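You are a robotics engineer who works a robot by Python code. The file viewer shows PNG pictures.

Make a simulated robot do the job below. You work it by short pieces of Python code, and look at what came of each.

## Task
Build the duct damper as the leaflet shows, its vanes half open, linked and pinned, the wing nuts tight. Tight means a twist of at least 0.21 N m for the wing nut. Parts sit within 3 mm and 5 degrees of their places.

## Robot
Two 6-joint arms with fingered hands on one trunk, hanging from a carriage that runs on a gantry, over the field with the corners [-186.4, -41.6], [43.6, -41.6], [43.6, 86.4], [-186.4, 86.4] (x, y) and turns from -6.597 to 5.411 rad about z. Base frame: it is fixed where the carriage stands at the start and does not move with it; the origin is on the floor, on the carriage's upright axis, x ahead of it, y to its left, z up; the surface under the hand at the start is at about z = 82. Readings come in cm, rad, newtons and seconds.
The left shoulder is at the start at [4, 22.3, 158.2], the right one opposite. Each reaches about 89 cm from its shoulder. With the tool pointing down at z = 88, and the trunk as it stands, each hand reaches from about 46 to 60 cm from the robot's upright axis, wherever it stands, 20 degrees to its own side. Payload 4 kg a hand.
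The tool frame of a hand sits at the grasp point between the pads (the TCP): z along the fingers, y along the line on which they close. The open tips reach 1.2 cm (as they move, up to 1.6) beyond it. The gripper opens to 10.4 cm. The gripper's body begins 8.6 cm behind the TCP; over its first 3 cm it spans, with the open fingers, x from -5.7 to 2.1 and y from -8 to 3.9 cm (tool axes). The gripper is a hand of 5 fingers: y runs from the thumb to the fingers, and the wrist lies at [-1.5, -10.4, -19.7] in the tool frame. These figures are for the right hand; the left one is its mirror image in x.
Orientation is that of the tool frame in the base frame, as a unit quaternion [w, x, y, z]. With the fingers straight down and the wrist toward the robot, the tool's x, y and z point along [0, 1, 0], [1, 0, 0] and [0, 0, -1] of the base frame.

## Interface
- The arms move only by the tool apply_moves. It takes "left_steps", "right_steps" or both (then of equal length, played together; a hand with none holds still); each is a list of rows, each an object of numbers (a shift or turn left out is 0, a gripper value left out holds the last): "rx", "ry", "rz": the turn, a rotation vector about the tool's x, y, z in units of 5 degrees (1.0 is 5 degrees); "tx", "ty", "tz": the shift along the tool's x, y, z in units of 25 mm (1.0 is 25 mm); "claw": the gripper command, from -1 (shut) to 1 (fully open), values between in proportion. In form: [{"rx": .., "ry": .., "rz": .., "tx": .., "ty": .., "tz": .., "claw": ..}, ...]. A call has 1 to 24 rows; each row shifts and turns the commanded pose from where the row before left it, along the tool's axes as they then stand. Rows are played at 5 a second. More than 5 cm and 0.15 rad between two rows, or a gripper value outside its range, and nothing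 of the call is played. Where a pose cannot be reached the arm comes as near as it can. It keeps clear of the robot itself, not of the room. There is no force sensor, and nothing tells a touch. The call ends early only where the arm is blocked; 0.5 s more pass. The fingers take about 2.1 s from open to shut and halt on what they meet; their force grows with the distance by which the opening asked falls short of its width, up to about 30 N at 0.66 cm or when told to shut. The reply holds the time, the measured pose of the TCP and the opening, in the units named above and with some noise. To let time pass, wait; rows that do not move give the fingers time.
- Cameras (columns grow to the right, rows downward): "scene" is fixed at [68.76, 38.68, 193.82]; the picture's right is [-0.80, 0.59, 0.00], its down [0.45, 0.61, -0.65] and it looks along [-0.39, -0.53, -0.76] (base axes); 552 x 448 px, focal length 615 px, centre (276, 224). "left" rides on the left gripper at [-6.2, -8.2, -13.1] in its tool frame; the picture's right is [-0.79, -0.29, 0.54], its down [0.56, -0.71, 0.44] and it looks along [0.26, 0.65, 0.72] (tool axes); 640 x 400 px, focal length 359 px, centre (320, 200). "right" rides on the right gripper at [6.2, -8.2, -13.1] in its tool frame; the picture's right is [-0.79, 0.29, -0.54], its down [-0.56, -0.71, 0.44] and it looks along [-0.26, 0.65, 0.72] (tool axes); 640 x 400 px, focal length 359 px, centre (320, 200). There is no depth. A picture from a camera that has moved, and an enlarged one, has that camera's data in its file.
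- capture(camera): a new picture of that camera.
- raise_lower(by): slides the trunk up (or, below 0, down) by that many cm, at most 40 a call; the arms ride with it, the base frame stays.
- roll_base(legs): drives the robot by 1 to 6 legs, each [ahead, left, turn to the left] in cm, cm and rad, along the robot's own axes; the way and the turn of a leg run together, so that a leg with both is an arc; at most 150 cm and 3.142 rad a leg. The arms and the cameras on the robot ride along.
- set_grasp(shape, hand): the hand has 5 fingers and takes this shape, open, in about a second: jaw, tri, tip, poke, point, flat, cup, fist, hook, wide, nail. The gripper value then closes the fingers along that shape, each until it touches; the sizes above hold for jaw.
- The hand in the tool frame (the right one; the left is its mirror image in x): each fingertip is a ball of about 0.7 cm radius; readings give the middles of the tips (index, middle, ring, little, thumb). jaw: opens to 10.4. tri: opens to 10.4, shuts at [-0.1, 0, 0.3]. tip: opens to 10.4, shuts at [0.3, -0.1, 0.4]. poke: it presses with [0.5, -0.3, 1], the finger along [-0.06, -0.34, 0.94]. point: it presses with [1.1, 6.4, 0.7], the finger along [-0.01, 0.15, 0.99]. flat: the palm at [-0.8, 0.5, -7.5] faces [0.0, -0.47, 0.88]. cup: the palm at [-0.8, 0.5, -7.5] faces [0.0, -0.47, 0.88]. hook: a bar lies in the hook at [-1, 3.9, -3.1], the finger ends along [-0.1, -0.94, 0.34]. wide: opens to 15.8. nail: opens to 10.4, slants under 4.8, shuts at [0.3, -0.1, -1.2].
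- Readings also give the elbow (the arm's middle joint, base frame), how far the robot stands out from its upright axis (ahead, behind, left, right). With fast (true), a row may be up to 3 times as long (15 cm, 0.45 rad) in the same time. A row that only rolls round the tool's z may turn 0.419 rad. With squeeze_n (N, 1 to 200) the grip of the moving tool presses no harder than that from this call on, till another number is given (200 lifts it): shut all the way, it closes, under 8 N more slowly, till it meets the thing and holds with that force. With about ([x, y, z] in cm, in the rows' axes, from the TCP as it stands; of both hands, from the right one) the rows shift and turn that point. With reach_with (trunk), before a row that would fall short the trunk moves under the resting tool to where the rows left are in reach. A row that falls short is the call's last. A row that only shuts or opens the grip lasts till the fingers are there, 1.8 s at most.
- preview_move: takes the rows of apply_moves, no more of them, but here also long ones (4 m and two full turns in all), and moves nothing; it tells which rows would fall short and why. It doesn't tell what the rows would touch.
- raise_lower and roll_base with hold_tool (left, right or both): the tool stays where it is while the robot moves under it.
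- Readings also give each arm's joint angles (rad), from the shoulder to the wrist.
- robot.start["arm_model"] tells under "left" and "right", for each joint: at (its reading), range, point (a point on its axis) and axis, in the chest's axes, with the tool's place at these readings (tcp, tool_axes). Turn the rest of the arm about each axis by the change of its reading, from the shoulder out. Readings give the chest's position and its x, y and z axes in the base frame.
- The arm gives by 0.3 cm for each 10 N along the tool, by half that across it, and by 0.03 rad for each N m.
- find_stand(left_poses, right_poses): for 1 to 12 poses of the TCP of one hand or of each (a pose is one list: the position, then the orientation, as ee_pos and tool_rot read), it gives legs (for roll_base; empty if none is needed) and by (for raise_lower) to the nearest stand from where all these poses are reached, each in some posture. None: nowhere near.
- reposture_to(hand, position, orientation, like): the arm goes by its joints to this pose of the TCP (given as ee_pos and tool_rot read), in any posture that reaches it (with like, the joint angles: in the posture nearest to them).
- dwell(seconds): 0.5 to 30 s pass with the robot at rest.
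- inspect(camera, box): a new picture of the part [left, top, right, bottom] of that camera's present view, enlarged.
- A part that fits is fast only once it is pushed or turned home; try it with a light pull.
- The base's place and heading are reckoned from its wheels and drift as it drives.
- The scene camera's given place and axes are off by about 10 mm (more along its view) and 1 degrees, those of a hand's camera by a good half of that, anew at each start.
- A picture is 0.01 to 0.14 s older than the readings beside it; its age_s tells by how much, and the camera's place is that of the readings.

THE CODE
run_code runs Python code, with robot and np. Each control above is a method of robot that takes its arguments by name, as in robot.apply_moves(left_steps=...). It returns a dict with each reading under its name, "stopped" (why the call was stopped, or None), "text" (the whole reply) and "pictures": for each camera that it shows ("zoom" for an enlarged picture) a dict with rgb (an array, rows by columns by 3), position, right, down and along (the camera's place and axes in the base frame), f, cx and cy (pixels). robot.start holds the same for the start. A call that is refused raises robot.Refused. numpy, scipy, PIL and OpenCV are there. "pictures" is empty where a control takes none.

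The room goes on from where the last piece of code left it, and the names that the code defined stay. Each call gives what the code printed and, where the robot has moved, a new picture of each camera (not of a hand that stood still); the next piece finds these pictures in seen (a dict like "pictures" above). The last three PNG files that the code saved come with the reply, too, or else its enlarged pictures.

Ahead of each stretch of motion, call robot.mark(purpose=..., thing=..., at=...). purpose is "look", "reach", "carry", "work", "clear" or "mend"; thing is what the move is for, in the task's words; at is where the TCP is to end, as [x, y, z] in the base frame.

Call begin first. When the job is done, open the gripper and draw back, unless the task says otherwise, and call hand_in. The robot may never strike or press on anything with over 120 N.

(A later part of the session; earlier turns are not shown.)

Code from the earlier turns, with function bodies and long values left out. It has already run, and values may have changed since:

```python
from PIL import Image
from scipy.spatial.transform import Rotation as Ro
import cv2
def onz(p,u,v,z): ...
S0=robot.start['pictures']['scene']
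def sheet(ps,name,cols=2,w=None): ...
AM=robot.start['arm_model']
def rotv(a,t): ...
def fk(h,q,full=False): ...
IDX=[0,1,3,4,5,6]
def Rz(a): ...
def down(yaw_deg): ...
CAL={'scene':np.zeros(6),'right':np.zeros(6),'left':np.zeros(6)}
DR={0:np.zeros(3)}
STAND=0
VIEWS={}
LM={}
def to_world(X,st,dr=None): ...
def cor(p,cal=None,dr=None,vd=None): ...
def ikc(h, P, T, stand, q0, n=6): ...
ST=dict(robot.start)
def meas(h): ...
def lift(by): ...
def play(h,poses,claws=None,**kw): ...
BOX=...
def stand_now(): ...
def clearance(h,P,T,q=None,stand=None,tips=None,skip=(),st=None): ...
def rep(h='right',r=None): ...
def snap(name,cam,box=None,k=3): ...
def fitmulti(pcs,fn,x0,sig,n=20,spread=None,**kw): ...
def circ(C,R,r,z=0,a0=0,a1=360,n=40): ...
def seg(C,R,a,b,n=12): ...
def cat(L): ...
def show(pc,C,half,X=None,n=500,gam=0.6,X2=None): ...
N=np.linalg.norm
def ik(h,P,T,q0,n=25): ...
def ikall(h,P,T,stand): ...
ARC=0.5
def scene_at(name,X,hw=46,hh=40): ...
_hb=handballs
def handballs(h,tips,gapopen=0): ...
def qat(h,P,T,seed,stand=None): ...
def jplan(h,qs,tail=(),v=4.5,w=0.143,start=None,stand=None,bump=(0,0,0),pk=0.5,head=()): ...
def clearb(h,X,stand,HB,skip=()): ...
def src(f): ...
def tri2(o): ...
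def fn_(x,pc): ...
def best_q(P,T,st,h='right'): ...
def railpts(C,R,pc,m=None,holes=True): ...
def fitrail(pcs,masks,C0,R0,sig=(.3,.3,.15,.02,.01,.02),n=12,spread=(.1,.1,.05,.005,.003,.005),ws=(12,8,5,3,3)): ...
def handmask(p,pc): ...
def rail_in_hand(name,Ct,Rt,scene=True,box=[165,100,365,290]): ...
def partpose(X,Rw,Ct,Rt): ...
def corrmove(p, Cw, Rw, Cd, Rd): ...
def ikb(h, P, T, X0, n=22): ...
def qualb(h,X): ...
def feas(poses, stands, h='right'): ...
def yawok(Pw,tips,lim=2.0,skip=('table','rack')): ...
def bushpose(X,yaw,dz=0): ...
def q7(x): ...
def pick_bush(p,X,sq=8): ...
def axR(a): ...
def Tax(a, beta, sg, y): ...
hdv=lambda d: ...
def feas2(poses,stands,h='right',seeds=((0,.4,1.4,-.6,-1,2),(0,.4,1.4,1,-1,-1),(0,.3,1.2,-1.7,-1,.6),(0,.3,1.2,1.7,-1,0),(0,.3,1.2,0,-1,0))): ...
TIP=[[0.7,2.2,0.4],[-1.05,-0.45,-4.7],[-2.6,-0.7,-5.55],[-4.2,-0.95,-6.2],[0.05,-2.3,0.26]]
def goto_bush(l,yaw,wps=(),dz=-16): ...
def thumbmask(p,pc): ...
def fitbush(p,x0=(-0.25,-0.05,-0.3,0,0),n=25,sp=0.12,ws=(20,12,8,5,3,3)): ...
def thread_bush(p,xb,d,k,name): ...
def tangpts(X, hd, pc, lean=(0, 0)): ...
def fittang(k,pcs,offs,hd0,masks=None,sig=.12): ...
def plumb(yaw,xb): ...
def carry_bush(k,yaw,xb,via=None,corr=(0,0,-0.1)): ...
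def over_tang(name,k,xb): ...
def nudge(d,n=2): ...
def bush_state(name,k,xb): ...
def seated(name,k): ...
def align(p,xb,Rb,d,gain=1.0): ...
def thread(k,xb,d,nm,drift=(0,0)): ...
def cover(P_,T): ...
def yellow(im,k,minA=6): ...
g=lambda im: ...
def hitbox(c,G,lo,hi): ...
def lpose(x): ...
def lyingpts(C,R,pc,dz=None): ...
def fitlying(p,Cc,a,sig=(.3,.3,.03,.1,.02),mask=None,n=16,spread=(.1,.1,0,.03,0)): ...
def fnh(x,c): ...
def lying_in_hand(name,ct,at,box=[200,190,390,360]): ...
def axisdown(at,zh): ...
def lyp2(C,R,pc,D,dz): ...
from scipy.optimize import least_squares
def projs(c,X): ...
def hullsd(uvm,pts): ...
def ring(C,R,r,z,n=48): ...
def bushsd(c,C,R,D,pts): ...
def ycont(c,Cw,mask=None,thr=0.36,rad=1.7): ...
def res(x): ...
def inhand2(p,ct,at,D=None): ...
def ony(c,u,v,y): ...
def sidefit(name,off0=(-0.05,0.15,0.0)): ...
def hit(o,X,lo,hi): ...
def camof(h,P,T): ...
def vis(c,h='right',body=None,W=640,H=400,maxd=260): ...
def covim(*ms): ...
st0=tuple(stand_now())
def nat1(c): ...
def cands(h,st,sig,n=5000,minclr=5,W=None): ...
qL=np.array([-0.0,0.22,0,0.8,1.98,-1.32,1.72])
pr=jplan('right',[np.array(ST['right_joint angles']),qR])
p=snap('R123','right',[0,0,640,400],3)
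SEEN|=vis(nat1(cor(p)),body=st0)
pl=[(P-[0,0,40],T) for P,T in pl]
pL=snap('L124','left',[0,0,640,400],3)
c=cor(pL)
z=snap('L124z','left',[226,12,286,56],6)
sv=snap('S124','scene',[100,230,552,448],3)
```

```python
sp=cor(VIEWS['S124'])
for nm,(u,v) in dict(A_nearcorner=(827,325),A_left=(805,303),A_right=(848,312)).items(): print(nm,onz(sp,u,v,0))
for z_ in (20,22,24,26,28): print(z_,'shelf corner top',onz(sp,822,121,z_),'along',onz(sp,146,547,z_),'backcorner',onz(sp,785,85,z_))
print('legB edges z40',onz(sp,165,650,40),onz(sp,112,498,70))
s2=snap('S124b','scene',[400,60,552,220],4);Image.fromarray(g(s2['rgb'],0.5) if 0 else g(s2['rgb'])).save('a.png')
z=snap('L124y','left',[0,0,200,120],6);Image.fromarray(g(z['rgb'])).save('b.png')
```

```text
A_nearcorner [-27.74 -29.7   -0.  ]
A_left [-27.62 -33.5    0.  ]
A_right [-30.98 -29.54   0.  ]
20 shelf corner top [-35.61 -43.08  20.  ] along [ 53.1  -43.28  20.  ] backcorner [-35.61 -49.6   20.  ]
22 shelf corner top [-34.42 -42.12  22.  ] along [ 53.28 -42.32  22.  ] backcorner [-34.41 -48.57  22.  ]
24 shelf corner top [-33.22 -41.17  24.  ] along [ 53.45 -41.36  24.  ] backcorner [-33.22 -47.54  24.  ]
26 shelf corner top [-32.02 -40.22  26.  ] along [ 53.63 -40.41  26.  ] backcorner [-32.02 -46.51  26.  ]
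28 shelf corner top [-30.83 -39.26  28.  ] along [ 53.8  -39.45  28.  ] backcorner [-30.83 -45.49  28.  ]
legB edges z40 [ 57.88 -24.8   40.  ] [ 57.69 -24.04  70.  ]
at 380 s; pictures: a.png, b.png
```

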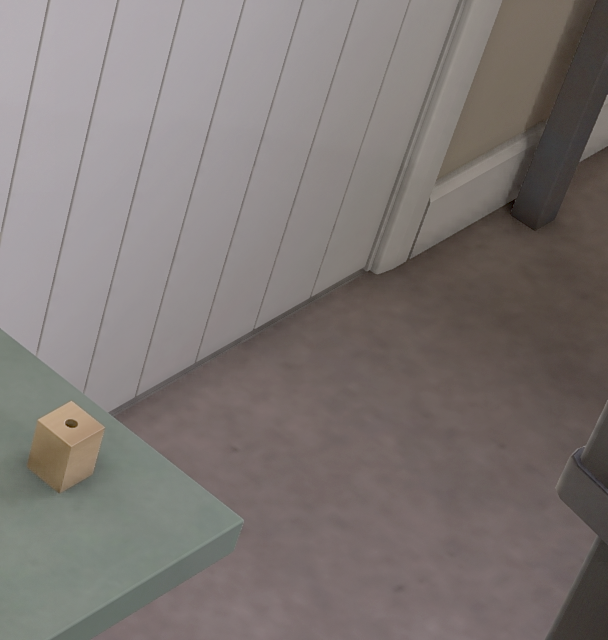

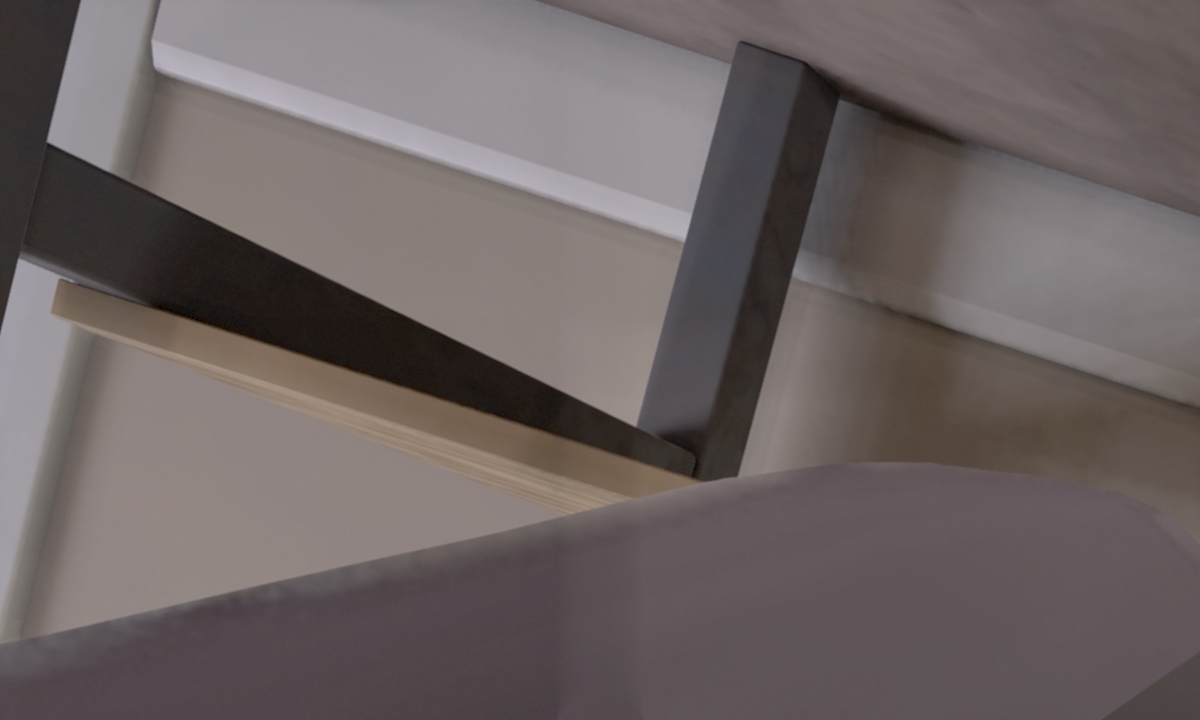

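```python
sb=cor(VIEWS['S124b']);print('skirt',onz(sb,412,259,0),onz(sb,510,202,0))
yw=np.mean([onz(sb,412,259,0)[1],onz(sb,510,202,0)[1]])
c0=cor(pL)
def rotc(c,r):
    R=Ro.from_rotvec(r).as_matrix();return dict(c,right=R@c['right'],down=R@c['down'],along=R@c['along'])
def resL(x):
    c=rotc(c0,x);r=[(onz(c,u,v,0)[1]-yw)/1.0 for u,v in ((600,114),(1000,238),(1500,402),(300,12))]
    r+=[(onz(c,1263,122,0)[1]+29.6)/0.7,(onz(c,1313,138,0)[1]+29.6)/0.7,(onz(c,372,21,0)[0]+31)/0.7,(onz(c,402,30,0)[0]+27.7)/0.7]
    return np.r_[r,x/0.02]
r_=least_squares(resL,np.zeros(3));print(np.degrees(r_.x),r_.fun);cL=rotc(c0,r_.x)
BF=onz(cL,770,108,1.1);print('bush',BF,'legB',onz(cL,1263,122,0),onz(cL,1313,138,0),'back',onz(cL,372,21,0),onz(cL,419,47,0))
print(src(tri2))
for y_ in (-38,-40,-42): print(y_,'shelf front bottom/top',ony(cL,31,141,y_),ony(cL,26,158,y_),ony(cL,1130,488,y_),ony(cL,1124,510,y_))
print('size check: dist',N(BF-cL['position']),'expected px',2.18*359/((BF-cL['position'])@cL['along']))
```

```text
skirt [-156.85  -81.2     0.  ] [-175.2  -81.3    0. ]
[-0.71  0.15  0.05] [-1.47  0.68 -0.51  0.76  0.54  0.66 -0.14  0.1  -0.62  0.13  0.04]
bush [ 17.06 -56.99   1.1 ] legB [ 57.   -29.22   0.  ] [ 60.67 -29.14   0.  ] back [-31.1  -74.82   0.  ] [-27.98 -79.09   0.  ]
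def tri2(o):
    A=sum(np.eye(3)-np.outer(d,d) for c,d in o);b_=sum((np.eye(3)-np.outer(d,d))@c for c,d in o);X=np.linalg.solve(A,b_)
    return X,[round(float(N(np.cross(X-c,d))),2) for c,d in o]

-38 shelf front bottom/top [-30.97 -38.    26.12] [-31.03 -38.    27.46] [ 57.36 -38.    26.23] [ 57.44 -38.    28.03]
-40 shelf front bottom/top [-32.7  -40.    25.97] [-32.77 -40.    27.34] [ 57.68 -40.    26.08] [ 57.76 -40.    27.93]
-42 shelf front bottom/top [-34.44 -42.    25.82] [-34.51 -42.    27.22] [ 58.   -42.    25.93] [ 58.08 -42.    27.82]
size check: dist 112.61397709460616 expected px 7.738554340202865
at 380 s; pictures: none, as the robot has not moved
```

```python
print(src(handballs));m=AM['right'];pt=np.array(m['point'])
for q4 in (0.035,0.1,0.2,0.3,0.4,0.6):
    P,T,pts=fk('right',np.array([0,0.3,0,q4,0,0,0.]),True);w=P+T@[-1.5,-10.4,-19.7];print(q4,N(pts[5]-pts[1]),N(w-pts[1]),N(pts[6]-pts[5]),N(P-pts[5]))
print(T.T@(pts[5]-P),T.T@(pts[6]-P),np.array(m['tool_axes'])@np.array(m['axis'][6]))
print(ST['stands out'],ST['trunk travel left (down, up)'])
print(robot.find_stand(right_poses=[[17,-55,2.5]+list(np.roll(Ro.from_matrix(rotv(np.array([1.,0,0]),-0.35)@down(-90)).as_quat(),1))])['text'])
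```

```text
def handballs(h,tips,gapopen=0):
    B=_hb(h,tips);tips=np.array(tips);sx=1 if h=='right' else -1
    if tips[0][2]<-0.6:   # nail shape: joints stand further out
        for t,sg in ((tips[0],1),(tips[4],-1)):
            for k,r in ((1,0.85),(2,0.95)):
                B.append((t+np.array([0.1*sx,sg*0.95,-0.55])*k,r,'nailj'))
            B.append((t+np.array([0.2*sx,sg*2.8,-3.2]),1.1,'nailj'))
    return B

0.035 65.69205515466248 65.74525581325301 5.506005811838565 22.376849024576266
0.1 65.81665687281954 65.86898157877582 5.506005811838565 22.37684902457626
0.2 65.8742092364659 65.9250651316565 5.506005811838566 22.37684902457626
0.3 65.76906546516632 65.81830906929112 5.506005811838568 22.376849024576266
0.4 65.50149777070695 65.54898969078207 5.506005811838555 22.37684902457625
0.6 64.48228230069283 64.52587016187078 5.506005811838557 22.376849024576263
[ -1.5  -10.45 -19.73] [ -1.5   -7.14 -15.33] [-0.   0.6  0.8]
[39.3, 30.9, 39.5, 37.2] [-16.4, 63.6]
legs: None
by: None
at 380 s; pictures: scene
```

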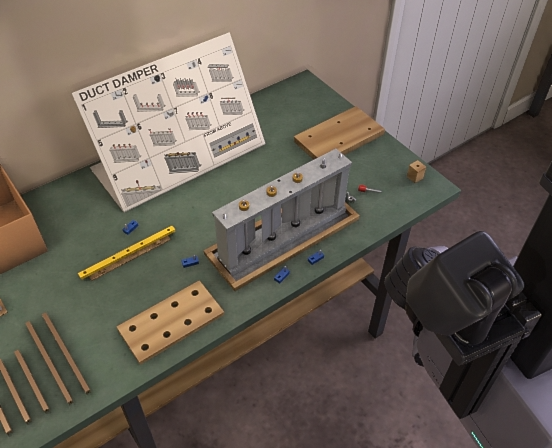

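```python
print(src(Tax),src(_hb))
LC=(LM['l0']+LM['l4'])/2;print([LM['l%d'%i] for i in range(5)])
sv=scene_at('S125',LC,62,40);sp=cor(sv)
def linkpts(C,R,pc,hl,hw,th):
    d=R.T@(pc['position']-C);sx,sy=np.sign(d[0]),np.sign(d[1])
    L=[seg(C,R,[-hl,s*hw,0],[hl,s*hw,0],40) for s in (-1,1)]+[seg(C,R,[s*hl,-hw,0],[s*hl,hw,0],8) for s in (-1,1)]
    L+=[seg(C,R,[-hl,sy*hw,-th],[hl,sy*hw,-th],40),seg(C,R,[sx*hl,-hw,-th],[sx*hl,hw,-th],8)]+[seg(C,R,[s*hl,sy*hw,0],[s*hl,sy*hw,-th],5) for s in (-1,1)]
    L+=[circ(C+R@[x,0,0],R,0.35,0,n=14) for x in (-10.5,-3.5,0,3.5,10.5)]
    return cat(L)
fn=lambda x,c:linkpts(LC+np.r_[x[:2],0],Rz(x[2]),c,*x[3:])
x,q,sd=fitmulti([sp],fn,[0,0,0,11.3,0.7,0.9],[.2,.2,.01,.5,.1,.3],n=20,spread=[.05,.05,0,.3,.03,.15],gmin=0.008);print(q,x,sd)
im=g(sp['rgb']).copy()
for u,v in projs(sp,fn(x,sp)[0]): cv2.circle(im,(int(round(u)),int(round(v))),1,(0,255,255),-1)
Image.fromarray(cv2.resize(im,None,fx=2,fy=2)).save('a.png')
good=[]
for k,v in VIEWS.items():
    if v['cam']=='right':
        c=cor(v);uv=projs(c,LM['l0'])[0];z=(LM['l0']-c['position'])@c['along']
        if z>3 and 20<uv[0]<c['rgb'].shape[1]-20 and 20<uv[1]<c['rgb'].shape[0]-20: good.append((round(N(LM['l0']-c['position'])),k))
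print(sorted(good)[:12])
sheet([show(cor(VIEWS[k]),LM['l0']-[1,0,0.7],4,None,400) for _,k in sorted(good)[:8]],'b.png',cols=4)
```

```text
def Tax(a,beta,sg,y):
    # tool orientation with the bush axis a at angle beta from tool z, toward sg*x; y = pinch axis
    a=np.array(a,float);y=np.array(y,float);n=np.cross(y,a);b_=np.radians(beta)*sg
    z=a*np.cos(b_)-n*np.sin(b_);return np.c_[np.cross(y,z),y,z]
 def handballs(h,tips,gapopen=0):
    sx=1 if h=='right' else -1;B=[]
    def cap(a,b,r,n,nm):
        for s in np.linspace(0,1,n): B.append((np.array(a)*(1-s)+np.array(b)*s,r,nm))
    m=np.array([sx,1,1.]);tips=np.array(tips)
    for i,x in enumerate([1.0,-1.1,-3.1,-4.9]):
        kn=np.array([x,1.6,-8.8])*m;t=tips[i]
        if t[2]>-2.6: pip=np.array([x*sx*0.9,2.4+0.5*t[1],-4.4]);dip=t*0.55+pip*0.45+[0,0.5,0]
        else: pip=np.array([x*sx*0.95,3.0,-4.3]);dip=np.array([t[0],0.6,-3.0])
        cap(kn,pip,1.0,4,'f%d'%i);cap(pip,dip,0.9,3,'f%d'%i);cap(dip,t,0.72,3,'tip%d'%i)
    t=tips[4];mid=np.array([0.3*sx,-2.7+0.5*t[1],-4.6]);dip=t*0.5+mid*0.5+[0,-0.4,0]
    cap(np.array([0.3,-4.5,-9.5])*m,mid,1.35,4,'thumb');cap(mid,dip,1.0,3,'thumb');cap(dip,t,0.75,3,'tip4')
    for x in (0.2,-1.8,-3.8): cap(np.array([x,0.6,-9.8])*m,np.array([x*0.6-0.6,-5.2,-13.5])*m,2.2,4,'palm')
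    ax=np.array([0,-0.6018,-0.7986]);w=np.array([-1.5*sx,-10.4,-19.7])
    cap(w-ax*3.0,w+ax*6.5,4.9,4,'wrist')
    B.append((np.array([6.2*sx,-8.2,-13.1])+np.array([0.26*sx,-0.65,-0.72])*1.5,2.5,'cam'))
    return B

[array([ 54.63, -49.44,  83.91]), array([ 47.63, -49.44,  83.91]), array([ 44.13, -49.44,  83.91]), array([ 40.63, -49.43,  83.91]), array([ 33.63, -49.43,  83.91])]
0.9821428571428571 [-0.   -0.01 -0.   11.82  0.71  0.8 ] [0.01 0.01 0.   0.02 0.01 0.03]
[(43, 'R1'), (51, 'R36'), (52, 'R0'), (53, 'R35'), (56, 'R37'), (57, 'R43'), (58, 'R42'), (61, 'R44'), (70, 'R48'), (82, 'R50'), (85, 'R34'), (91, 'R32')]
at 380 s; pictures: a.png, b.png
```

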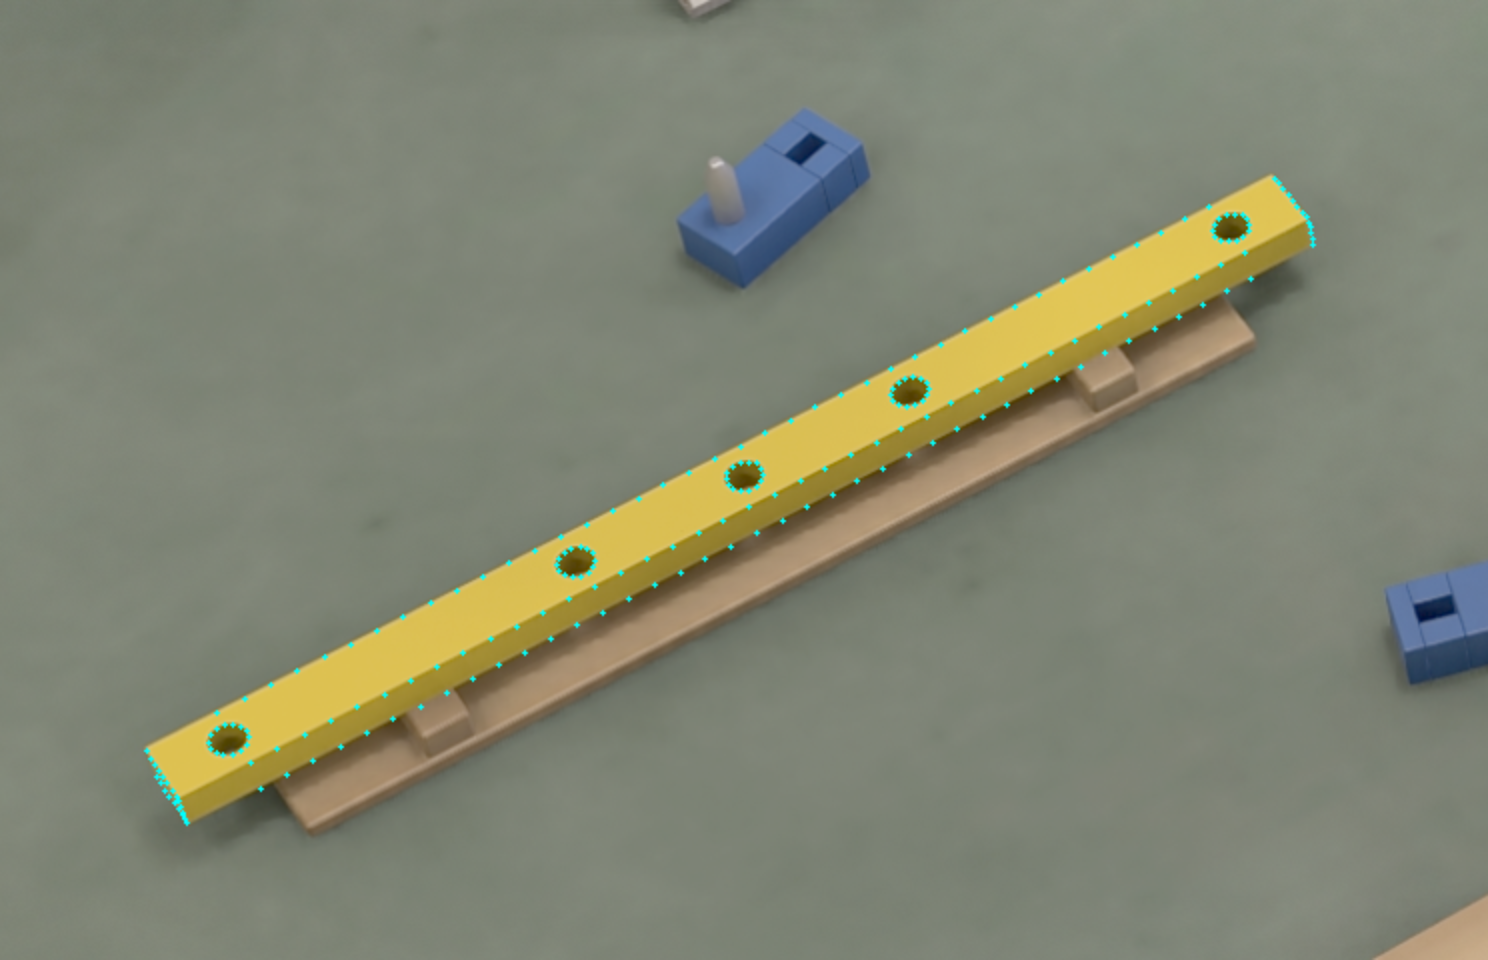

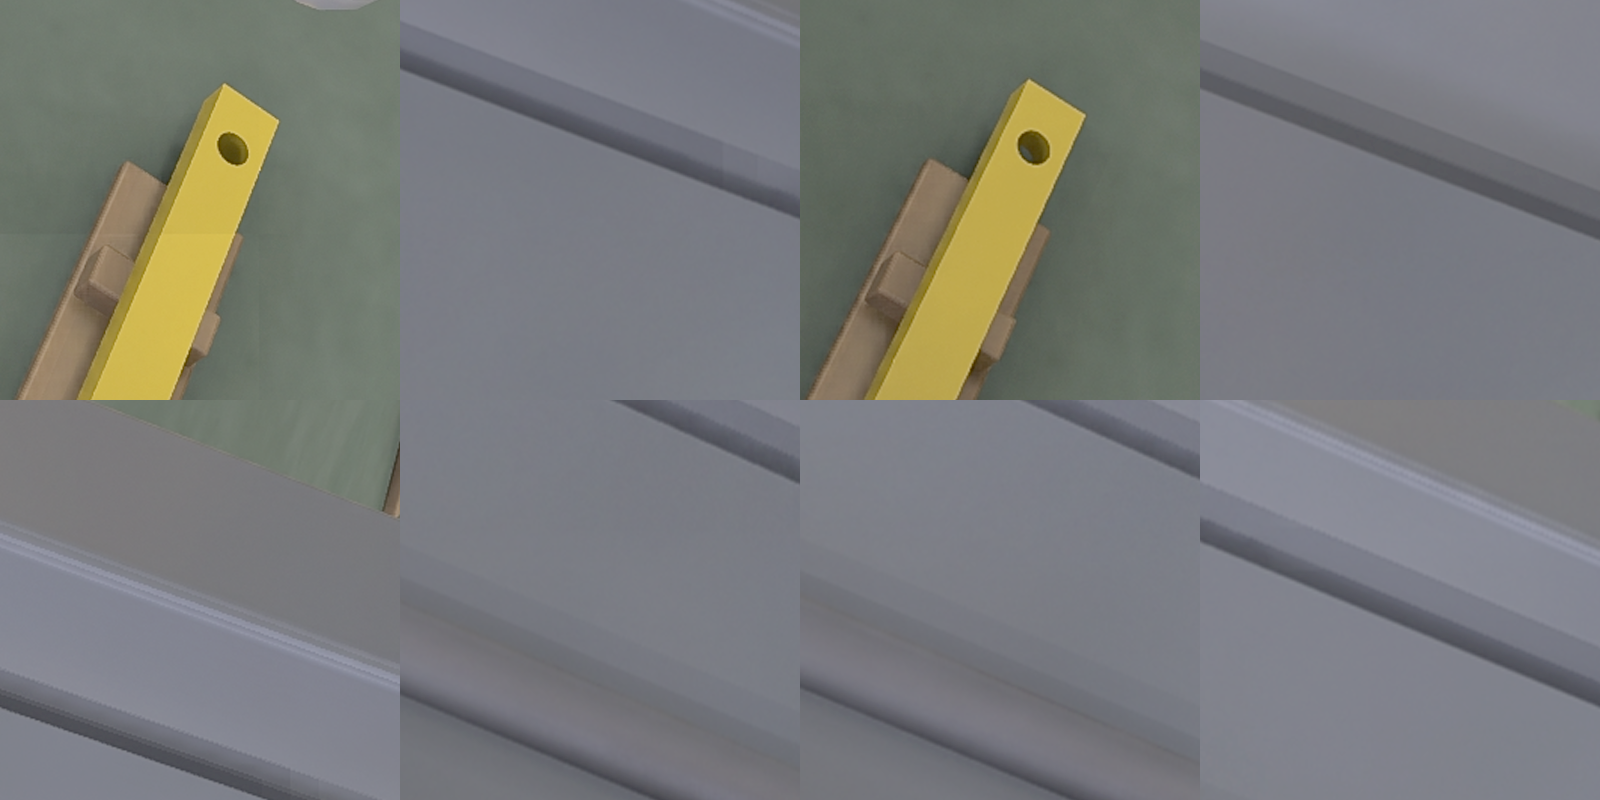

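```python
sa=cor(VIEWS['S120']);s_b=snap('S126','scene',[300,150,552,448],4);sb=cor(s_b)
def rayo(c,u,v,dz=0):
    d=c['along']+(u-c['cx'])/c['f']*c['right']+(v-c['cy'])/c['f']*c['down'];return (c['position']-[0,0,dz],d/N(d))
Image.fromarray(g(s_b['rgb'])).save('a.png')
im=g(VIEWS['S120']['rgb']);Image.fromarray(cv2.resize(im[0:700,780:],None,fx=2,fy=2,interpolation=cv2.INTER_CUBIC)).save('b.png')
def c2w(X,st): return to_world(Rz(st[2])@np.array(X,float)+[st[0],st[1],st[3]],STAND)
stn=stand_now();print([ (n,projs(sb,c2w(X,stn))[0].round(0).tolist()) for n,X in dict(chest=[0,0,0],shR=[4,-22.3,0],shL=[4,22.3,0]).items()])
```

```text
[('chest', [850.0, 881.0]), ('shR', [476.0, 521.0]), ('shL', [1158.0, 1431.0])]
at 380 s; pictures: a.png, b.png
```

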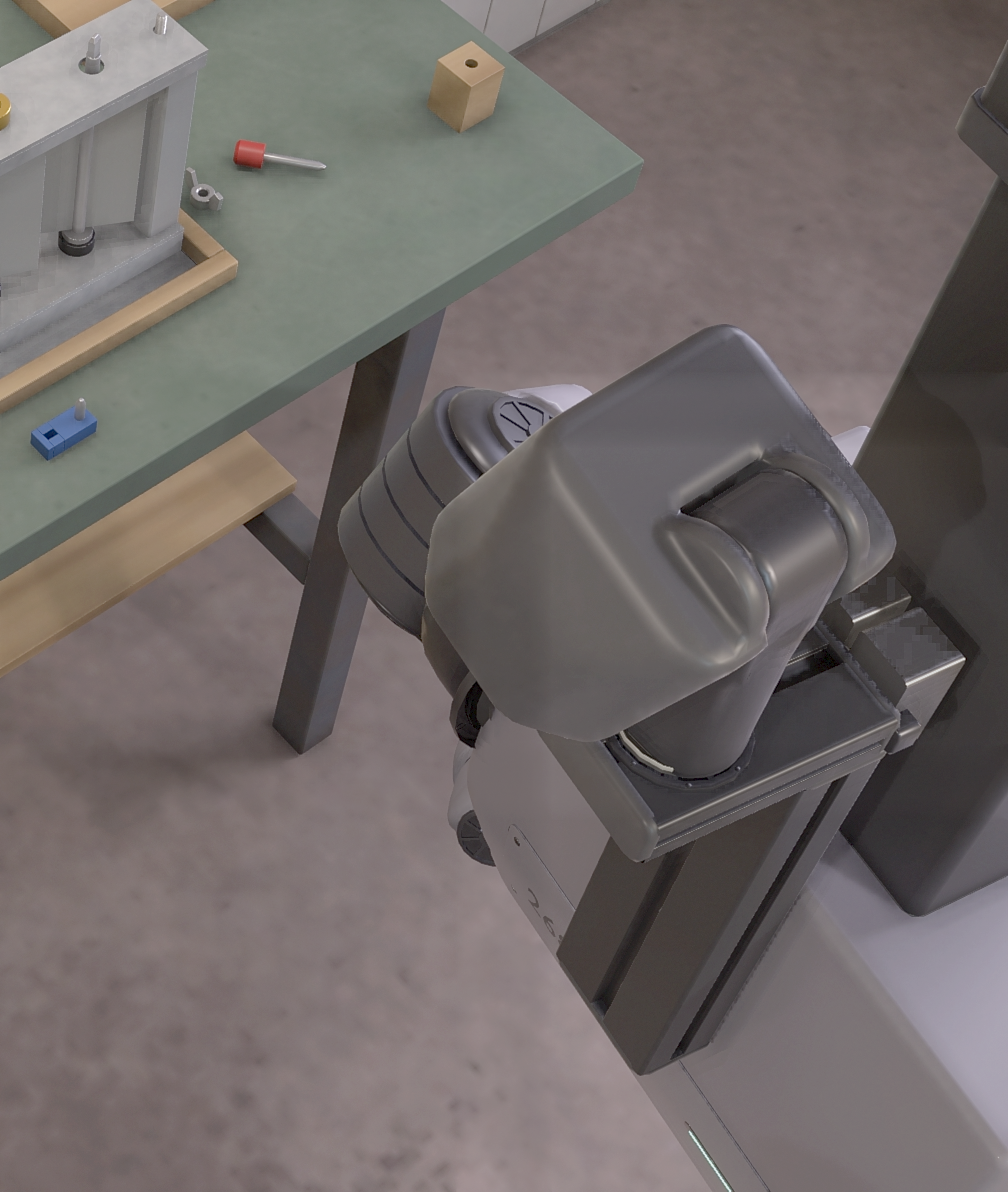

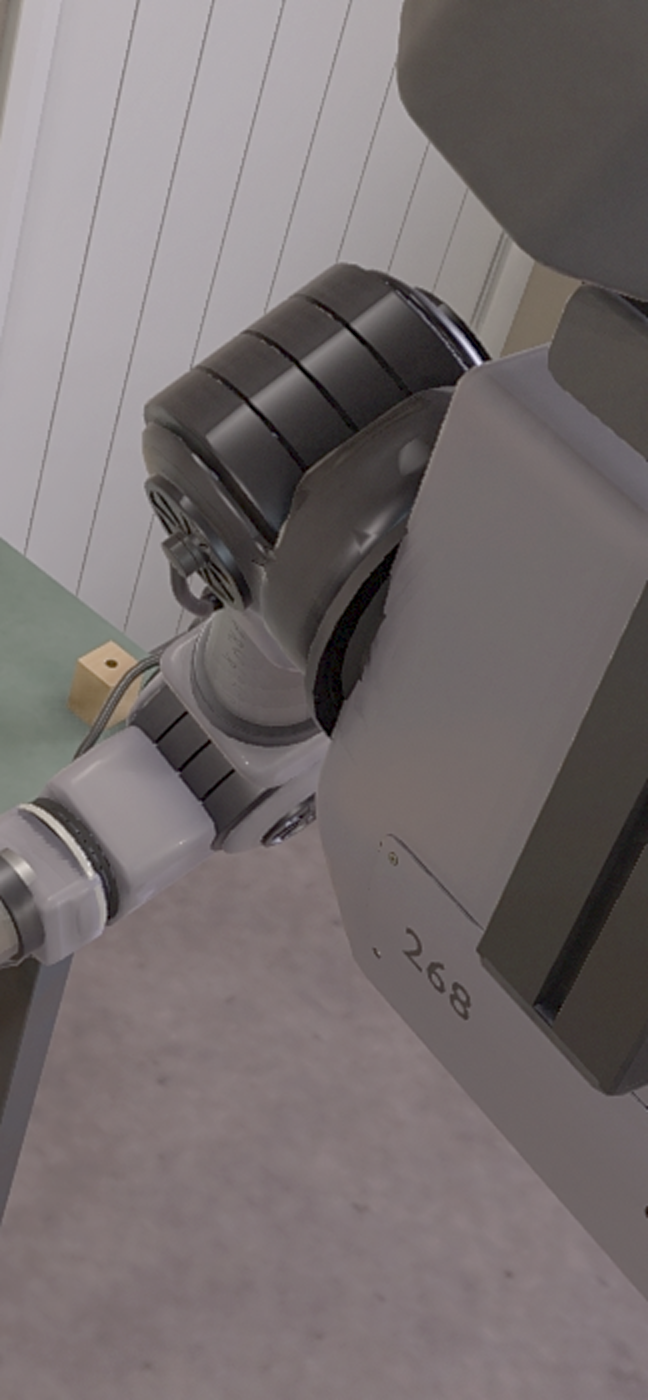

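```python
def w2chest(X): 
    c=c2w([0,0,0],stn);return Rz(-stn[2]-DR[STAND][2])@(X-c)
for n,(a_,b_) in dict(screw=((392,857),(517,841)),neckbl=((478,952),(557,958)),neckbr=((612,1094),(644,1074)),headcorner=((400,95),(430,610)),headc2=((530,255),(505,715))).items():
    X,e=tri2([rayo(sa,780+a_[0]/2,a_[1]/2,40.04),rayo(sb,*b_)]);print(n,w2chest(X),e)
# shoulder housing radius
sh=c2w([4,-22.3,0],stn);d=N(sh-sb['position']);print('px per cm',sb['f']/((sh-sb['position'])@sb['along']))
sh2=sh+[0,0,40];print(projs(sa,sh2)*2-[1560,0],2*sa['f']/((sh2-sa['position'])@sa['along']))
```

```text
screw [ 8.72 -9.76 -6.24] [0.01, 0.01]
neckbl [12.58 -2.71 -1.43] [0.02, 0.02]
neckbr [12.05  2.82 -1.95] [0.0, 0.0]
headcorner [23.06 -5.31 27.92] [0.05, 0.05]
headc2 [22.12 -1.74 26.16] [0.01, 0.01]
px per cm 21.225731656794977
[[324.49 451.17]] 28.744268931317524
at 380 s; pictures: none, as the robot has not moved
```

```python
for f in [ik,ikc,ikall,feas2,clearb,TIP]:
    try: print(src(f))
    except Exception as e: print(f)
sp=cor(dict(S0,cam='scene'));print('box corner',onz(sp,47,251,82),[onz(sp,29,212,z) for z in (90,92,94)],'sticks',onz(sp,45,313,83),onz(sp,88,392,83),onz(sp,28,323,83))
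sheet([cv2.resize(g(VIEWS[k]['rgb']),(800,500)) for k in ('R0','R107')],'a.png')
```

```text
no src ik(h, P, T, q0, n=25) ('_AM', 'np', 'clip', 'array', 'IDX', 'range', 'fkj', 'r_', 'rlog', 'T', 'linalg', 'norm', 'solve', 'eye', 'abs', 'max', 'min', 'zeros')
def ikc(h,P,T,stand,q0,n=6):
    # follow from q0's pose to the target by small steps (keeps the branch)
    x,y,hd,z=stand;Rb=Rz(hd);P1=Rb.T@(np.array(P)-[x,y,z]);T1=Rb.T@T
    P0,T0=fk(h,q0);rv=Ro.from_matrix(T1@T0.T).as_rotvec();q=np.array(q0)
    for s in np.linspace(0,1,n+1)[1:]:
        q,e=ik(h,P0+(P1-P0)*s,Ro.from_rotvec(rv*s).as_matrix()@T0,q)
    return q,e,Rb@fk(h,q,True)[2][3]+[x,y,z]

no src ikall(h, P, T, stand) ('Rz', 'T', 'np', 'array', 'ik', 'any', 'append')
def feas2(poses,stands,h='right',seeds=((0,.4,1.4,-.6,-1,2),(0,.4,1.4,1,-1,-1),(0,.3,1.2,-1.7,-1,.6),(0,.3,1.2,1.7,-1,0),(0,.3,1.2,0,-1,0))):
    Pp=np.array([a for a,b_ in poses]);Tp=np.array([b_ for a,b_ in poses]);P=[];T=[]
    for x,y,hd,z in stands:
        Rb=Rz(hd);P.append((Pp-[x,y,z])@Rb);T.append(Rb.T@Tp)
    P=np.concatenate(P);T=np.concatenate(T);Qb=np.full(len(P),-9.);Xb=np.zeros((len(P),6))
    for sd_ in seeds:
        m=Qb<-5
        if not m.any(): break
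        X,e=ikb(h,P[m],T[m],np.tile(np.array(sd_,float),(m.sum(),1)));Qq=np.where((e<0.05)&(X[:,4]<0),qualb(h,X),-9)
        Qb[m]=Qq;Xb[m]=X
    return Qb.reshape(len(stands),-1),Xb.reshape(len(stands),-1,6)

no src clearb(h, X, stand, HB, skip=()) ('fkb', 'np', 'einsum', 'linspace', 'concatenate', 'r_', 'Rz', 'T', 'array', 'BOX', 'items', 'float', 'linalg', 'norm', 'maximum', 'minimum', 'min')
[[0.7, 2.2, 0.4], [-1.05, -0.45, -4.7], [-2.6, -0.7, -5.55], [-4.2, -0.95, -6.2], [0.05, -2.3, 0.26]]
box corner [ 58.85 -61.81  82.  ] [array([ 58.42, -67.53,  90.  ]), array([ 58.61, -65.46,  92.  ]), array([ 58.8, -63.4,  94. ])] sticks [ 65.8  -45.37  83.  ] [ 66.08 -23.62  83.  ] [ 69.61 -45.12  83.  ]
at 380 s; pictures: a.png
```

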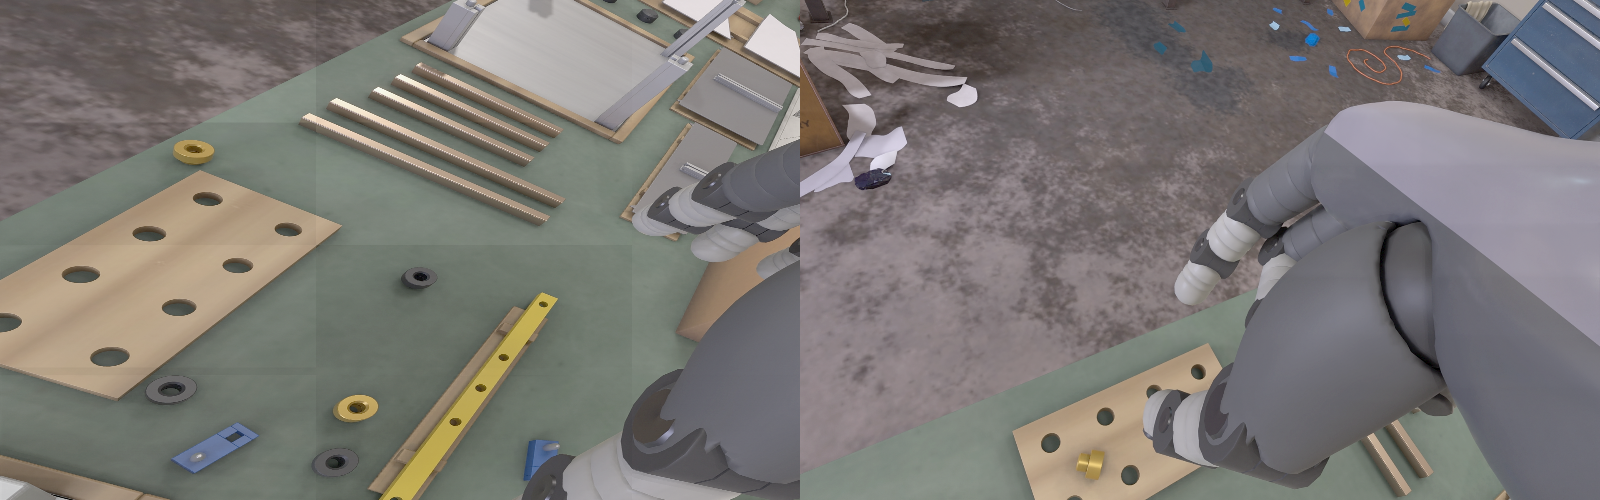

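```python
BOX['kit']=([88,-83,82],[200,-19,110]);BOX['carton']=([58.3,-83,82],[95,-61.5,96]);BOX['sticks']=([64.5,-46.5,82],[86,-22.5,83.4]);BOX['table']=([-32,-83,78],[230,-18.3,82.0])
BOX['shelf']=([-32,-80,25.7],[230,-39.0,28]);BOX['legB']=([56.5,-34,0],[61.5,-28.8,80]);BOX['legA']=([-31.5,-34,0],[-27.3,-29,80]);BOX['apron']=([-32,-80,73],[230,-28.5,80]);BOX['cross']=([56.5,-80,21],[61.5,-29,26]);BOX['crossA']=([-31.5,-80,21],[-27.3,-29,26]);BOX['link']=([32.3,-51,82],[53.7,-47.9,83.9])
BOX['crate']=([-70,88,0],[25,170,75])
TIPL=np.array([[-0.67,1.2,0.4],[0.94,-0.28,-4.87],[2.55,-0.7,-5.7],[4.26,-0.89,-6.4],[0,-1.2,0.33]]);TPL=(TIPL[0]+TIPL[4])/2
def linkF(t):
    y=TIPL[0]-TIPL[4];y/=N(y);ez=np.array([0,0,1.])-y*y[2];ez/=N(ez);ex=-np.cross(y,ez);a=ex*np.cos(np.radians(t))+ez*np.sin(np.radians(t));return np.c_[a,y,np.cross(a,y)]
FL=linkF(39);print(FL,np.degrees(np.arccos(FL[:,0]@np.array([-1.5,10.45,19.73])/22.38)))
RLK=np.c_[[-1.,0,0],[0,-1,0],[0,0,1]];XP=np.array([54.45,-49.44,83.52])
Pg,Tg=partpose(XP,RLK,TPL,FL);print(Pg,Tg)
import itertools
stands=[(x,y,hd,z) for x in (25,32,38,43) for y in (-2,4,10,16,22) for hd in (-1.2,-1.4,-1.6,-1.8,-2.0) for z in (135,140,145,150,155)]
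seeds=[np.array(s)*1. for s in ((0.3,.3,1.4,.6,-1,-1),(0.3,.3,1.4,0,-1,0),(0.3,.3,1.2,-1,-1,1),(0.3,.3,1.2,1.5,-1,0))]
Q_,X_=feas2([(Pg,Tg),(Pg+[0,0,10],Tg)],stands,h='left',seeds=seeds);sc=Q_.min(1)
for i in np.argsort(-sc)[:14]: print(stands[i],sc[i].round(2),X_[i,0])
print(clearance('left',Pg,Tg,tips=TIPL,skip=('link',))[:4])
```

```text
[[-0.74 -0.27 -0.61]
 [-0.23  0.96 -0.15]
 [ 0.63  0.03 -0.78]] 60.07176584527575
[ 54.93 -49.34  83.6 ] [[ 0.74  0.23 -0.63]
 [ 0.27 -0.96 -0.03]
 [-0.61 -0.15 -0.78]]
(25, 10, -1.8, 135) 0.74 [ 0.03  0.59  1.45  0.97 -0.79  0.5 ]
(32, 22, -2.0, 135) 0.68 [ 0.22  0.61  1.16  0.96 -0.73  0.52]
(25, 16, -1.8, 135) 0.68 [ 0.28  0.53  1.17  0.98 -0.85  0.34]
(25, 10, -1.8, 140) 0.67 [ 0.09  0.52  1.26  1.03 -0.73  0.31]
(38, 16, -2.0, 135) 0.66 [ 0.01  0.51  1.49  0.68 -0.74  0.82]
(25, 22, -2.0, 135) 0.66 [ 0.24  0.72  1.01  1.23 -0.73  0.3 ]
(38, 22, -2.0, 135) 0.64 [ 0.24  0.49  1.22  0.76 -0.76  0.64]
(32, 16, -2.0, 135) 0.62 [-0.04  0.66  1.44  0.89 -0.67  0.74]
(25, 10, -1.8, 145) 0.62 [ 0.2   0.47  0.99  1.15 -0.67  0.06]
(25, 4, -1.8, 140) 0.61 [-0.14  0.57  1.48  1.   -0.66  0.45]
(38, 16, -2.0, 140) 0.6 [ 0.07  0.45  1.3   0.74 -0.65  0.66]
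(38, 22, -2.0, 140) 0.59 [ 0.32  0.44  0.98  0.85 -0.65  0.45]
(25, 4, -1.8, 135) 0.58 [-0.2   0.66  1.66  0.94 -0.69  0.64]
(32, 10, -1.8, 135) 0.58 [ 0.05  0.43  1.53  0.74 -0.85  0.6 ]
[(0.3, 'table', 'f3'), (2.3, 'apron', 'f3'), (3.1, 'sticks', 'tip3'), (8.4, 'carton', 'f0')]
at 380 s; pictures: none, as the robot has not moved
```

```python
from scipy.optimize import minimize
def fkw(h,q,st):
    P,T,pts=fk(h,q,True);Rb=Rz(st[2]);o=np.array([st[0],st[1],st[3]]);return Rb@P+o,Rb@T,pts@Rb.T+o
def boxd(C,lo,hi):
    d=np.maximum(np.array(lo)-C,C-np.array(hi));return np.linalg.norm(np.maximum(d,0),axis=1)+np.minimum(d.max(1),0)
HBL=handballs('left',TIPL);HBc=np.array([b[0] for b in HBL]);HBr=np.array([b[1] for b in HBL])
def armballs(h,q,st,HBc,HBr):
    P,T,pts=fkw(h,q,st);m=AM[h];R=np.eye(3)
    for i in (0,1,3): R=R@rotv(m['axis'][i],q[i]-m['at'][i])
    ax=Rz(st[2])@R@np.array(m['axis'][4]);e=pts[4]+ax*((pts[5]-pts[4])@ax);s=np.linspace(0,1,8)[:,None]
    C=np.r_[P+HBc@T.T,[e],pts[3]*(1-s)+e*s,pts[3]*(1-s)+pts[1]*s];r=np.r_[HBr,5.2,6-2*s[:,0],np.full(8,6.5)]
    return P,T,C,r
UND=['table','apron','shelf','legB','cross','legA']
def rakecost(q,st,psi,X,along,FL,TP=TPL,wq=None):
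    P,T,C,r=armballs('left',q,st,HBc,HBr);a=T@FL[:,0];o=P+T@TP
    dm=np.array([(boxd(C,*BOX[k])-r).min() for k in UND]);fl=(C[:,2]-r).min()
    pt=o+a*along;tip=o+a*22.1
    return np.r_[(pt-X)*[1,1,3],(np.degrees((np.arctan2(a[1],a[0])-psi+np.pi)%(2*np.pi)-np.pi))/3,np.maximum(2.6-dm,0)*2,max(1.0-fl,0)*4,max(0.85-tip[2],0)*6,max(0.42-q[3],0)*10,max(0.25+q[5],0)*10,max(0.05-q[1],0)*10],dm.min(),fl,o,tip
rgL=np.array(AM['left']['range'])[IDX]
def nrm(psi): return np.array([np.cos(psi-np.pi/2),np.sin(psi-np.pi/2),0])
for hd in (-1.9,-2.2,-2.5):
  for psi in (-115,-125):
    best=None;ps_=np.radians(psi);X=np.r_[BF[:2],1.3]-nrm(ps_)*2.6
    for sd_ in ((0.4,0.1,0.45,0,-0.5,0),(0.2,0.2,0.5,1,-0.5,0),(0.2,0.2,0.5,-1,-0.5,1),(0.2,0.3,0.5,2,-0.5,-1)):
        f=lambda x:np.r_[rakecost(q7(x[:6]),(x[6],x[7],hd,83.0),ps_,X,x[8],FL)[0],(x[8]-14)*0.15]
        r_=least_squares(f,np.r_[sd_,12,6,17],bounds=(np.r_[rgL[:,0]+.1,-20,0,10],np.r_[rgL[:,1]-.1,43,30,23]),max_nfev=60)
        if best is None or r_.cost<best.cost: best=r_
    x=best.x;o=rakecost(q7(x[:6]),(x[6],x[7],hd,83.0),ps_,X,x[8],FL);print(hd,psi,'cost %.2f'%best.cost,x,'clr %.1f fl %.1f'%o[1:3],o[3],o[4])
```

```text
-1.9 -115 cost 0.28 [ 0.14  0.22  0.41  0.46 -0.25  1.65 -1.38  3.88 18.86] clr 2.6 fl 1.2 [ 27.3  -40.93   2.53] [ 18.04 -60.95   1.09]
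-1.9 -125 cost 0.69 [ 0.11  0.22  0.45  0.55 -0.23  1.39  3.04  3.39 21.6 ] clr 2.5 fl 1.2 [ 31.42 -40.67   2.48] [ 18.87 -58.82   1.26]
-2.2 -115 cost 0.18 [ 0.02  0.19  0.5  -0.01 -0.24  2.41  9.63  8.27 17.86] clr 2.6 fl 1.1 [ 26.91 -41.84   2.52] [ 17.64 -61.85   1.02]
-2.2 -125 cost 0.78 [ 0.02  0.34  0.46  0.83 -0.23  1.47  6.54  9.15 21.9 ] clr 2.5 fl 1.2 [ 31.46 -40.31   2.6 ] [ 19.01 -58.52   1.28]
-2.5 -115 cost 5.06 [-0.15  0.46  0.28  2.76 -0.02 -0.02  3.11 13.21 23.  ] clr 2.4 fl 1.0 [ 29.3  -36.52   2.15] [ 19.81 -56.47   1.48]
-2.5 -125 cost 0.67 [-0.04  0.29  0.51  0.38 -0.23  2.21 21.63 13.87 21.35] clr 2.5 fl 1.2 [ 31.27 -40.74   2.66] [ 18.77 -58.91   1.26]
at 380 s; pictures: none, as the robot has not moved
```

```python
TIPR=TIPL*[-1,1,1];TPR=(TIPR[0]+TIPR[4])/2
def linkFR(t):
    y=TIPR[0]-TIPR[4];y/=N(y);ez=np.array([0,0,1.])-y*y[2];ez/=N(ez);ex=-np.cross(y,ez);a=ex*np.cos(np.radians(t))+ez*np.sin(np.radians(t));return np.c_[a,y,np.cross(a,y)]
HBR=handballs('right',TIPR);HRc=np.array([b[0] for b in HBR]);HRr=np.array([b[1] for b in HBR])
for t in (35,45,52,58):
    FR=linkFR(t);Pg_,Tg_=partpose(XP,RLK,TPR,FR);print(t,FR[:,0],'off-axis %.0f'%np.degrees(np.arccos(FR[:,0]@np.array([1.5,10.45,19.73])/22.38)),clearance('right',Pg_,Tg_,tips=TIPR,skip=('link','apron'))[:3])
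    stands=[(x,y,hd,z) for x in (32,38,43) for y in (-2,4,10,16,22,28) for hd in (0.3,0,-0.3,-0.6,-0.9) for z in (125,130,135,140,145,150)]
    Q_,X_=feas2([(Pg_,Tg_),(Pg_+[0,0,10],Tg_)],stands);sc=Q_.min(1)
    for i in np.argsort(-sc)[:3]: print('   ',stands[i],sc[i].round(2),X_[i,0])
rgR=np.array(AM['right']['range'])[IDX]
def rakecost(q,st,psi,X,along,FL,h='right',cl=2.6,q6m=0.35):
    P,T,C,r=armballs(h,q,st,*((HRc,HRr) if h=='right' else (HBc,HBr)));a=T@FL[:,0];o=P+T@(TPR if h=='right' else TPL)
    dm=np.array([(boxd(C,*BOX[k])-r).min() for k in UND]);fl=(C[:,2]-r).min()
    pt=o+a*along;tip=o+a*22.1
    return np.r_[(pt-X)*[1,1,3],(np.degrees((np.arctan2(a[1],a[0])-psi+np.pi)%(2*np.pi)-np.pi))/3,np.maximum(cl-dm,0)*2,max(1.0-fl,0)*4,max(0.85-tip[2],0)*6,max(0.42-q[3],0)*10,max(q6m+q[5],0)*10,max(0.05-q[1],0)*10],dm,fl,o,tip
FR=linkFR(50)
for hd in (-0.3,-0.7,-1.1):
  for psi in (-115,-130):
    best=None;ps_=np.radians(psi);X=np.r_[BF[:2],1.5]-nrm(ps_)*2.6
    for sd_ in ((0.4,0.1,0.45,0,-0.5,0),(0.2,0.2,0.5,1,-0.5,0),(0.2,0.2,0.5,-1,-0.5,1),(0.2,0.3,0.5,-1,-0.5,-1)):
        f=lambda x:np.r_[rakecost(q7(x[:6]),(x[6],x[7],hd,83.0),ps_,X,x[8],FR)[0],(x[8]-14)*0.15]
        r_=least_squares(f,np.r_[sd_,38,10,17],bounds=(np.r_[rgR[:,0]+.1,-20,0,10],np.r_[rgR[:,1]-.1,43,30,23]),max_nfev=60)
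        if best is None or r_.cost<best.cost: best=r_
    x=best.x;o=rakecost(q7(x[:6]),(x[6],x[7],hd,83.0),ps_,X,x[8],FR);print(hd,psi,'cost %.2f'%best.cost,x,'clr',o[1][:3],'fl %.1f'%o[2],o[3],o[4])
```

```text
35 [-0.79  0.2   0.57] off-axis 57 [(0.8, 'table', 'tip4'), (4.5, 'sticks', 'cam'), (8.4, 'carton', 'f0')]
    (43, 28, 0, 140) 0.39 [-0.06  0.73  0.74 -0.06 -1.33  1.45]
    (43, 28, -0.6, 125) 0.35 [ 0.69  0.26  0.71 -0.79 -1.46  0.96]
    (38, 16, 0.3, 150) 0.34 [-0.26  0.57  0.69  0.05 -1.29  1.78]
45 [-0.69  0.17  0.71] off-axis 49 [(0.8, 'table', 'tip4'), (1.8, 'sticks', 'cam'), (8.4, 'carton', 'f0')]
    (43, 22, -0.6, 130) 0.26 [ 0.62  0.16  0.61 -0.97 -1.52  1.06]
    (43, 22, 0.3, 145) 0.24 [-0.3   0.66  0.59  0.11 -1.31  1.61]
    (43, 22, -0.6, 125) 0.24 [ 0.59  0.17  0.84 -0.96 -1.62  0.9 ]
52 [-0.6   0.14  0.79] off-axis 44 [(-0.2, 'sticks', 'cam'), (0.8, 'table', 'tip4'), (7.8, 'kit', 'wrist')]
    (38, 22, 0.3, 140) 0.26 [-0.21  0.72  0.63  0.07 -1.51  1.48]
    (43, 22, -0.6, 125) 0.25 [ 0.64  0.16  0.67 -1.06 -1.62  0.91]
    (43, 16, -0.6, 130) 0.21 [ 0.51  0.07  0.75 -1.09 -1.66  0.99]
58 [-0.52  0.12  0.85] off-axis 40 [(-2.0, 'sticks', 'cam'), (-0.6, 'table', 'cam'), (6.5, 'kit', 'wrist')]
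    (43, 22, 0.3, 140) 0.24 [-0.28  0.69  0.62  0.05 -1.52  1.46]
    (43, 16, -0.6, 130) 0.21 [ 0.57  0.06  0.59 -1.16 -1.67  1.02]
    (43, 28, -0.3, 125) 0.17 [ 0.5   0.51  0.64 -0.78 -1.63  0.93]
-0.3 -115 cost 0.16 [-0.17  0.32  0.42 -1.31 -0.38  1.15 31.83 14.87 17.67] clr [ 2.59 10.8   4.04] fl 2.9 [ 26.78 -42.25   4.33] [ 17.57 -62.03   0.84]
-0.3 -130 cost 0.27 [-0.17  0.35  0.42 -1.44 -0.45  1.74 34.88 15.27 18.82] clr [ 2.59 10.66  2.6 ] fl 4.4 [ 30.86 -44.52   5.55] [ 17.   -61.08   0.84]
-0.7 -115 cost 66.60 [ 0.36  0.27  0.51  0.01 -0.83 -0.57 36.68 15.5  19.14] clr [ 3.6  10.04 -2.39] fl 10.1 [ 31.13 -46.54  11.75] [ 18.81 -61.12   0.62]
-0.7 -130 cost 0.26 [-0.03  0.29  0.42 -1.84 -0.38  1.69 42.72 11.83 18.67] clr [ 2.59 10.86  2.6 ] fl 4.3 [ 30.78 -44.62   5.37] [ 16.9  -61.21   0.84]
-1.1 -115 cost 0.22 [ 0.09  0.04  0.41 -1.54 -0.34  0.39 43.    5.35 18.19] clr [ 2.59 11.62  2.92] fl 3.2 [ 26.96 -41.84   4.81] [ 17.79 -61.55   0.84]
-1.1 -130 cost 0.29 [ 0.12  0.09  0.41 -2.2  -0.34  1.61 41.82  5.89 18.98] clr [ 2.91 11.45  2.58] fl 4.7 [ 30.95 -44.46   5.76] [ 17.1  -60.97   0.85]
at 380 s; pictures: none, as the robot has not moved
```

```python
def armsweep(q_l,q_r,s0,s1,tipsL,tipsR,extraL=None,n=12,skip=()):
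    out=[]
    for s in np.linspace(0,1,n):
        st=tuple(np.array(s0)*(1-s)+np.array(s1)*s)
        for h,q,tp in (('left',q_l,tipsL),('right',q_r,tipsR)):
            P,T,_=fkw(h,q,st);out+=[(d,k,h,nm,round(s,1)) for d,k,nm in clearance(h,P,T,q,st,tp,skip)[:1]]
    return sorted(out)[:3]
STP=(25,11,-1.8,139.1);FL=linkF(41);Pg,Tg=partpose(XP,RLK,TPL,FL)
qg=qat('left',Pg,Tg,q7([0.09,0.52,1.26,1.03,-0.73,0.31]),STP);Pa=Pg+[2,1,9];qa=qat('left',Pa,Tg,qg,STP);print(qg,qa)
TIPLO=TIPL+np.array([[0,1.5,0],[0,0,0],[0,0,0],[0,0,0],[0,-1.5,0]])
qr=np.array(ST['right_joint angles']);s0=stand_now()[:3]+(139.1,)
print(armsweep(qa,qr,s0,STP,TIPLO,ST['right_fingertips']))
print(armsweep(np.array(ST['left_joint angles']),qr,stand_now(),s0,TIPLO,ST['right_fingertips']))
print([fkw('left',qa,tuple(np.array(s0)*(1-s)+np.array(STP)*s))[0].round(0).tolist() for s in np.linspace(0,1,6)])
print(ST['left_joint angles'])
```

```text
[ 0.13  0.53  0.    1.23  1.09 -0.75  0.29] [-0.02  0.73  0.    1.56  1.09 -0.8   0.59]
[(3.6, 'kit', 'left', 'palm', np.float64(0.7)), (4.9, 'kit', 'left', 'f0', np.float64(0.6)), (5.2, 'kit', 'left', 'wrist', np.float64(0.8))]
[(4.4, 'table', 'right', 'wrist', np.float64(0.6)), (4.4, 'table', 'right', 'wrist', np.float64(0.7)), (4.7, 'table', 'right', 'wrist', np.float64(0.8))]
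[[65.0, 58.0, 93.0], [77.0, 35.0, 93.0], [81.0, 11.0, 93.0], [79.0, -12.0, 93.0], [70.0, -33.0, 93.0], [57.0, -48.0, 93.0]]
[0.0, 0.216, 0.0, 0.799, 1.977, -1.319, 1.719]
at 380 s; pictures: none, as the robot has not moved
```

```python
c=cor(VIEWS['R0']);k=c['rgb'].shape[1]/800
for n,(u,v) in dict(nestcorner=(617,142),nest2=(402,40),postbase=(600,120),post2=(440,45)).items(): print(n,onz(c,u*k,v*k,83))
for z_ in (90,95,100): print(z_,onz(c,680*k,60*k,z_))
print(ARC)
```

```text
nestcorner [ 95.98 -40.91  83.  ]
nest2 [ 87.2  -19.89  83.  ]
postbase [ 97.22 -38.19  83.  ]
post2 [ 90.17 -22.29  83.  ]
90 [104.95 -41.49  90.  ]
95 [ 94.64 -41.06  95.  ]
100 [ 84.32 -40.64 100.  ]
0.5
at 380 s; pictures: none, as the robot has not moved
```

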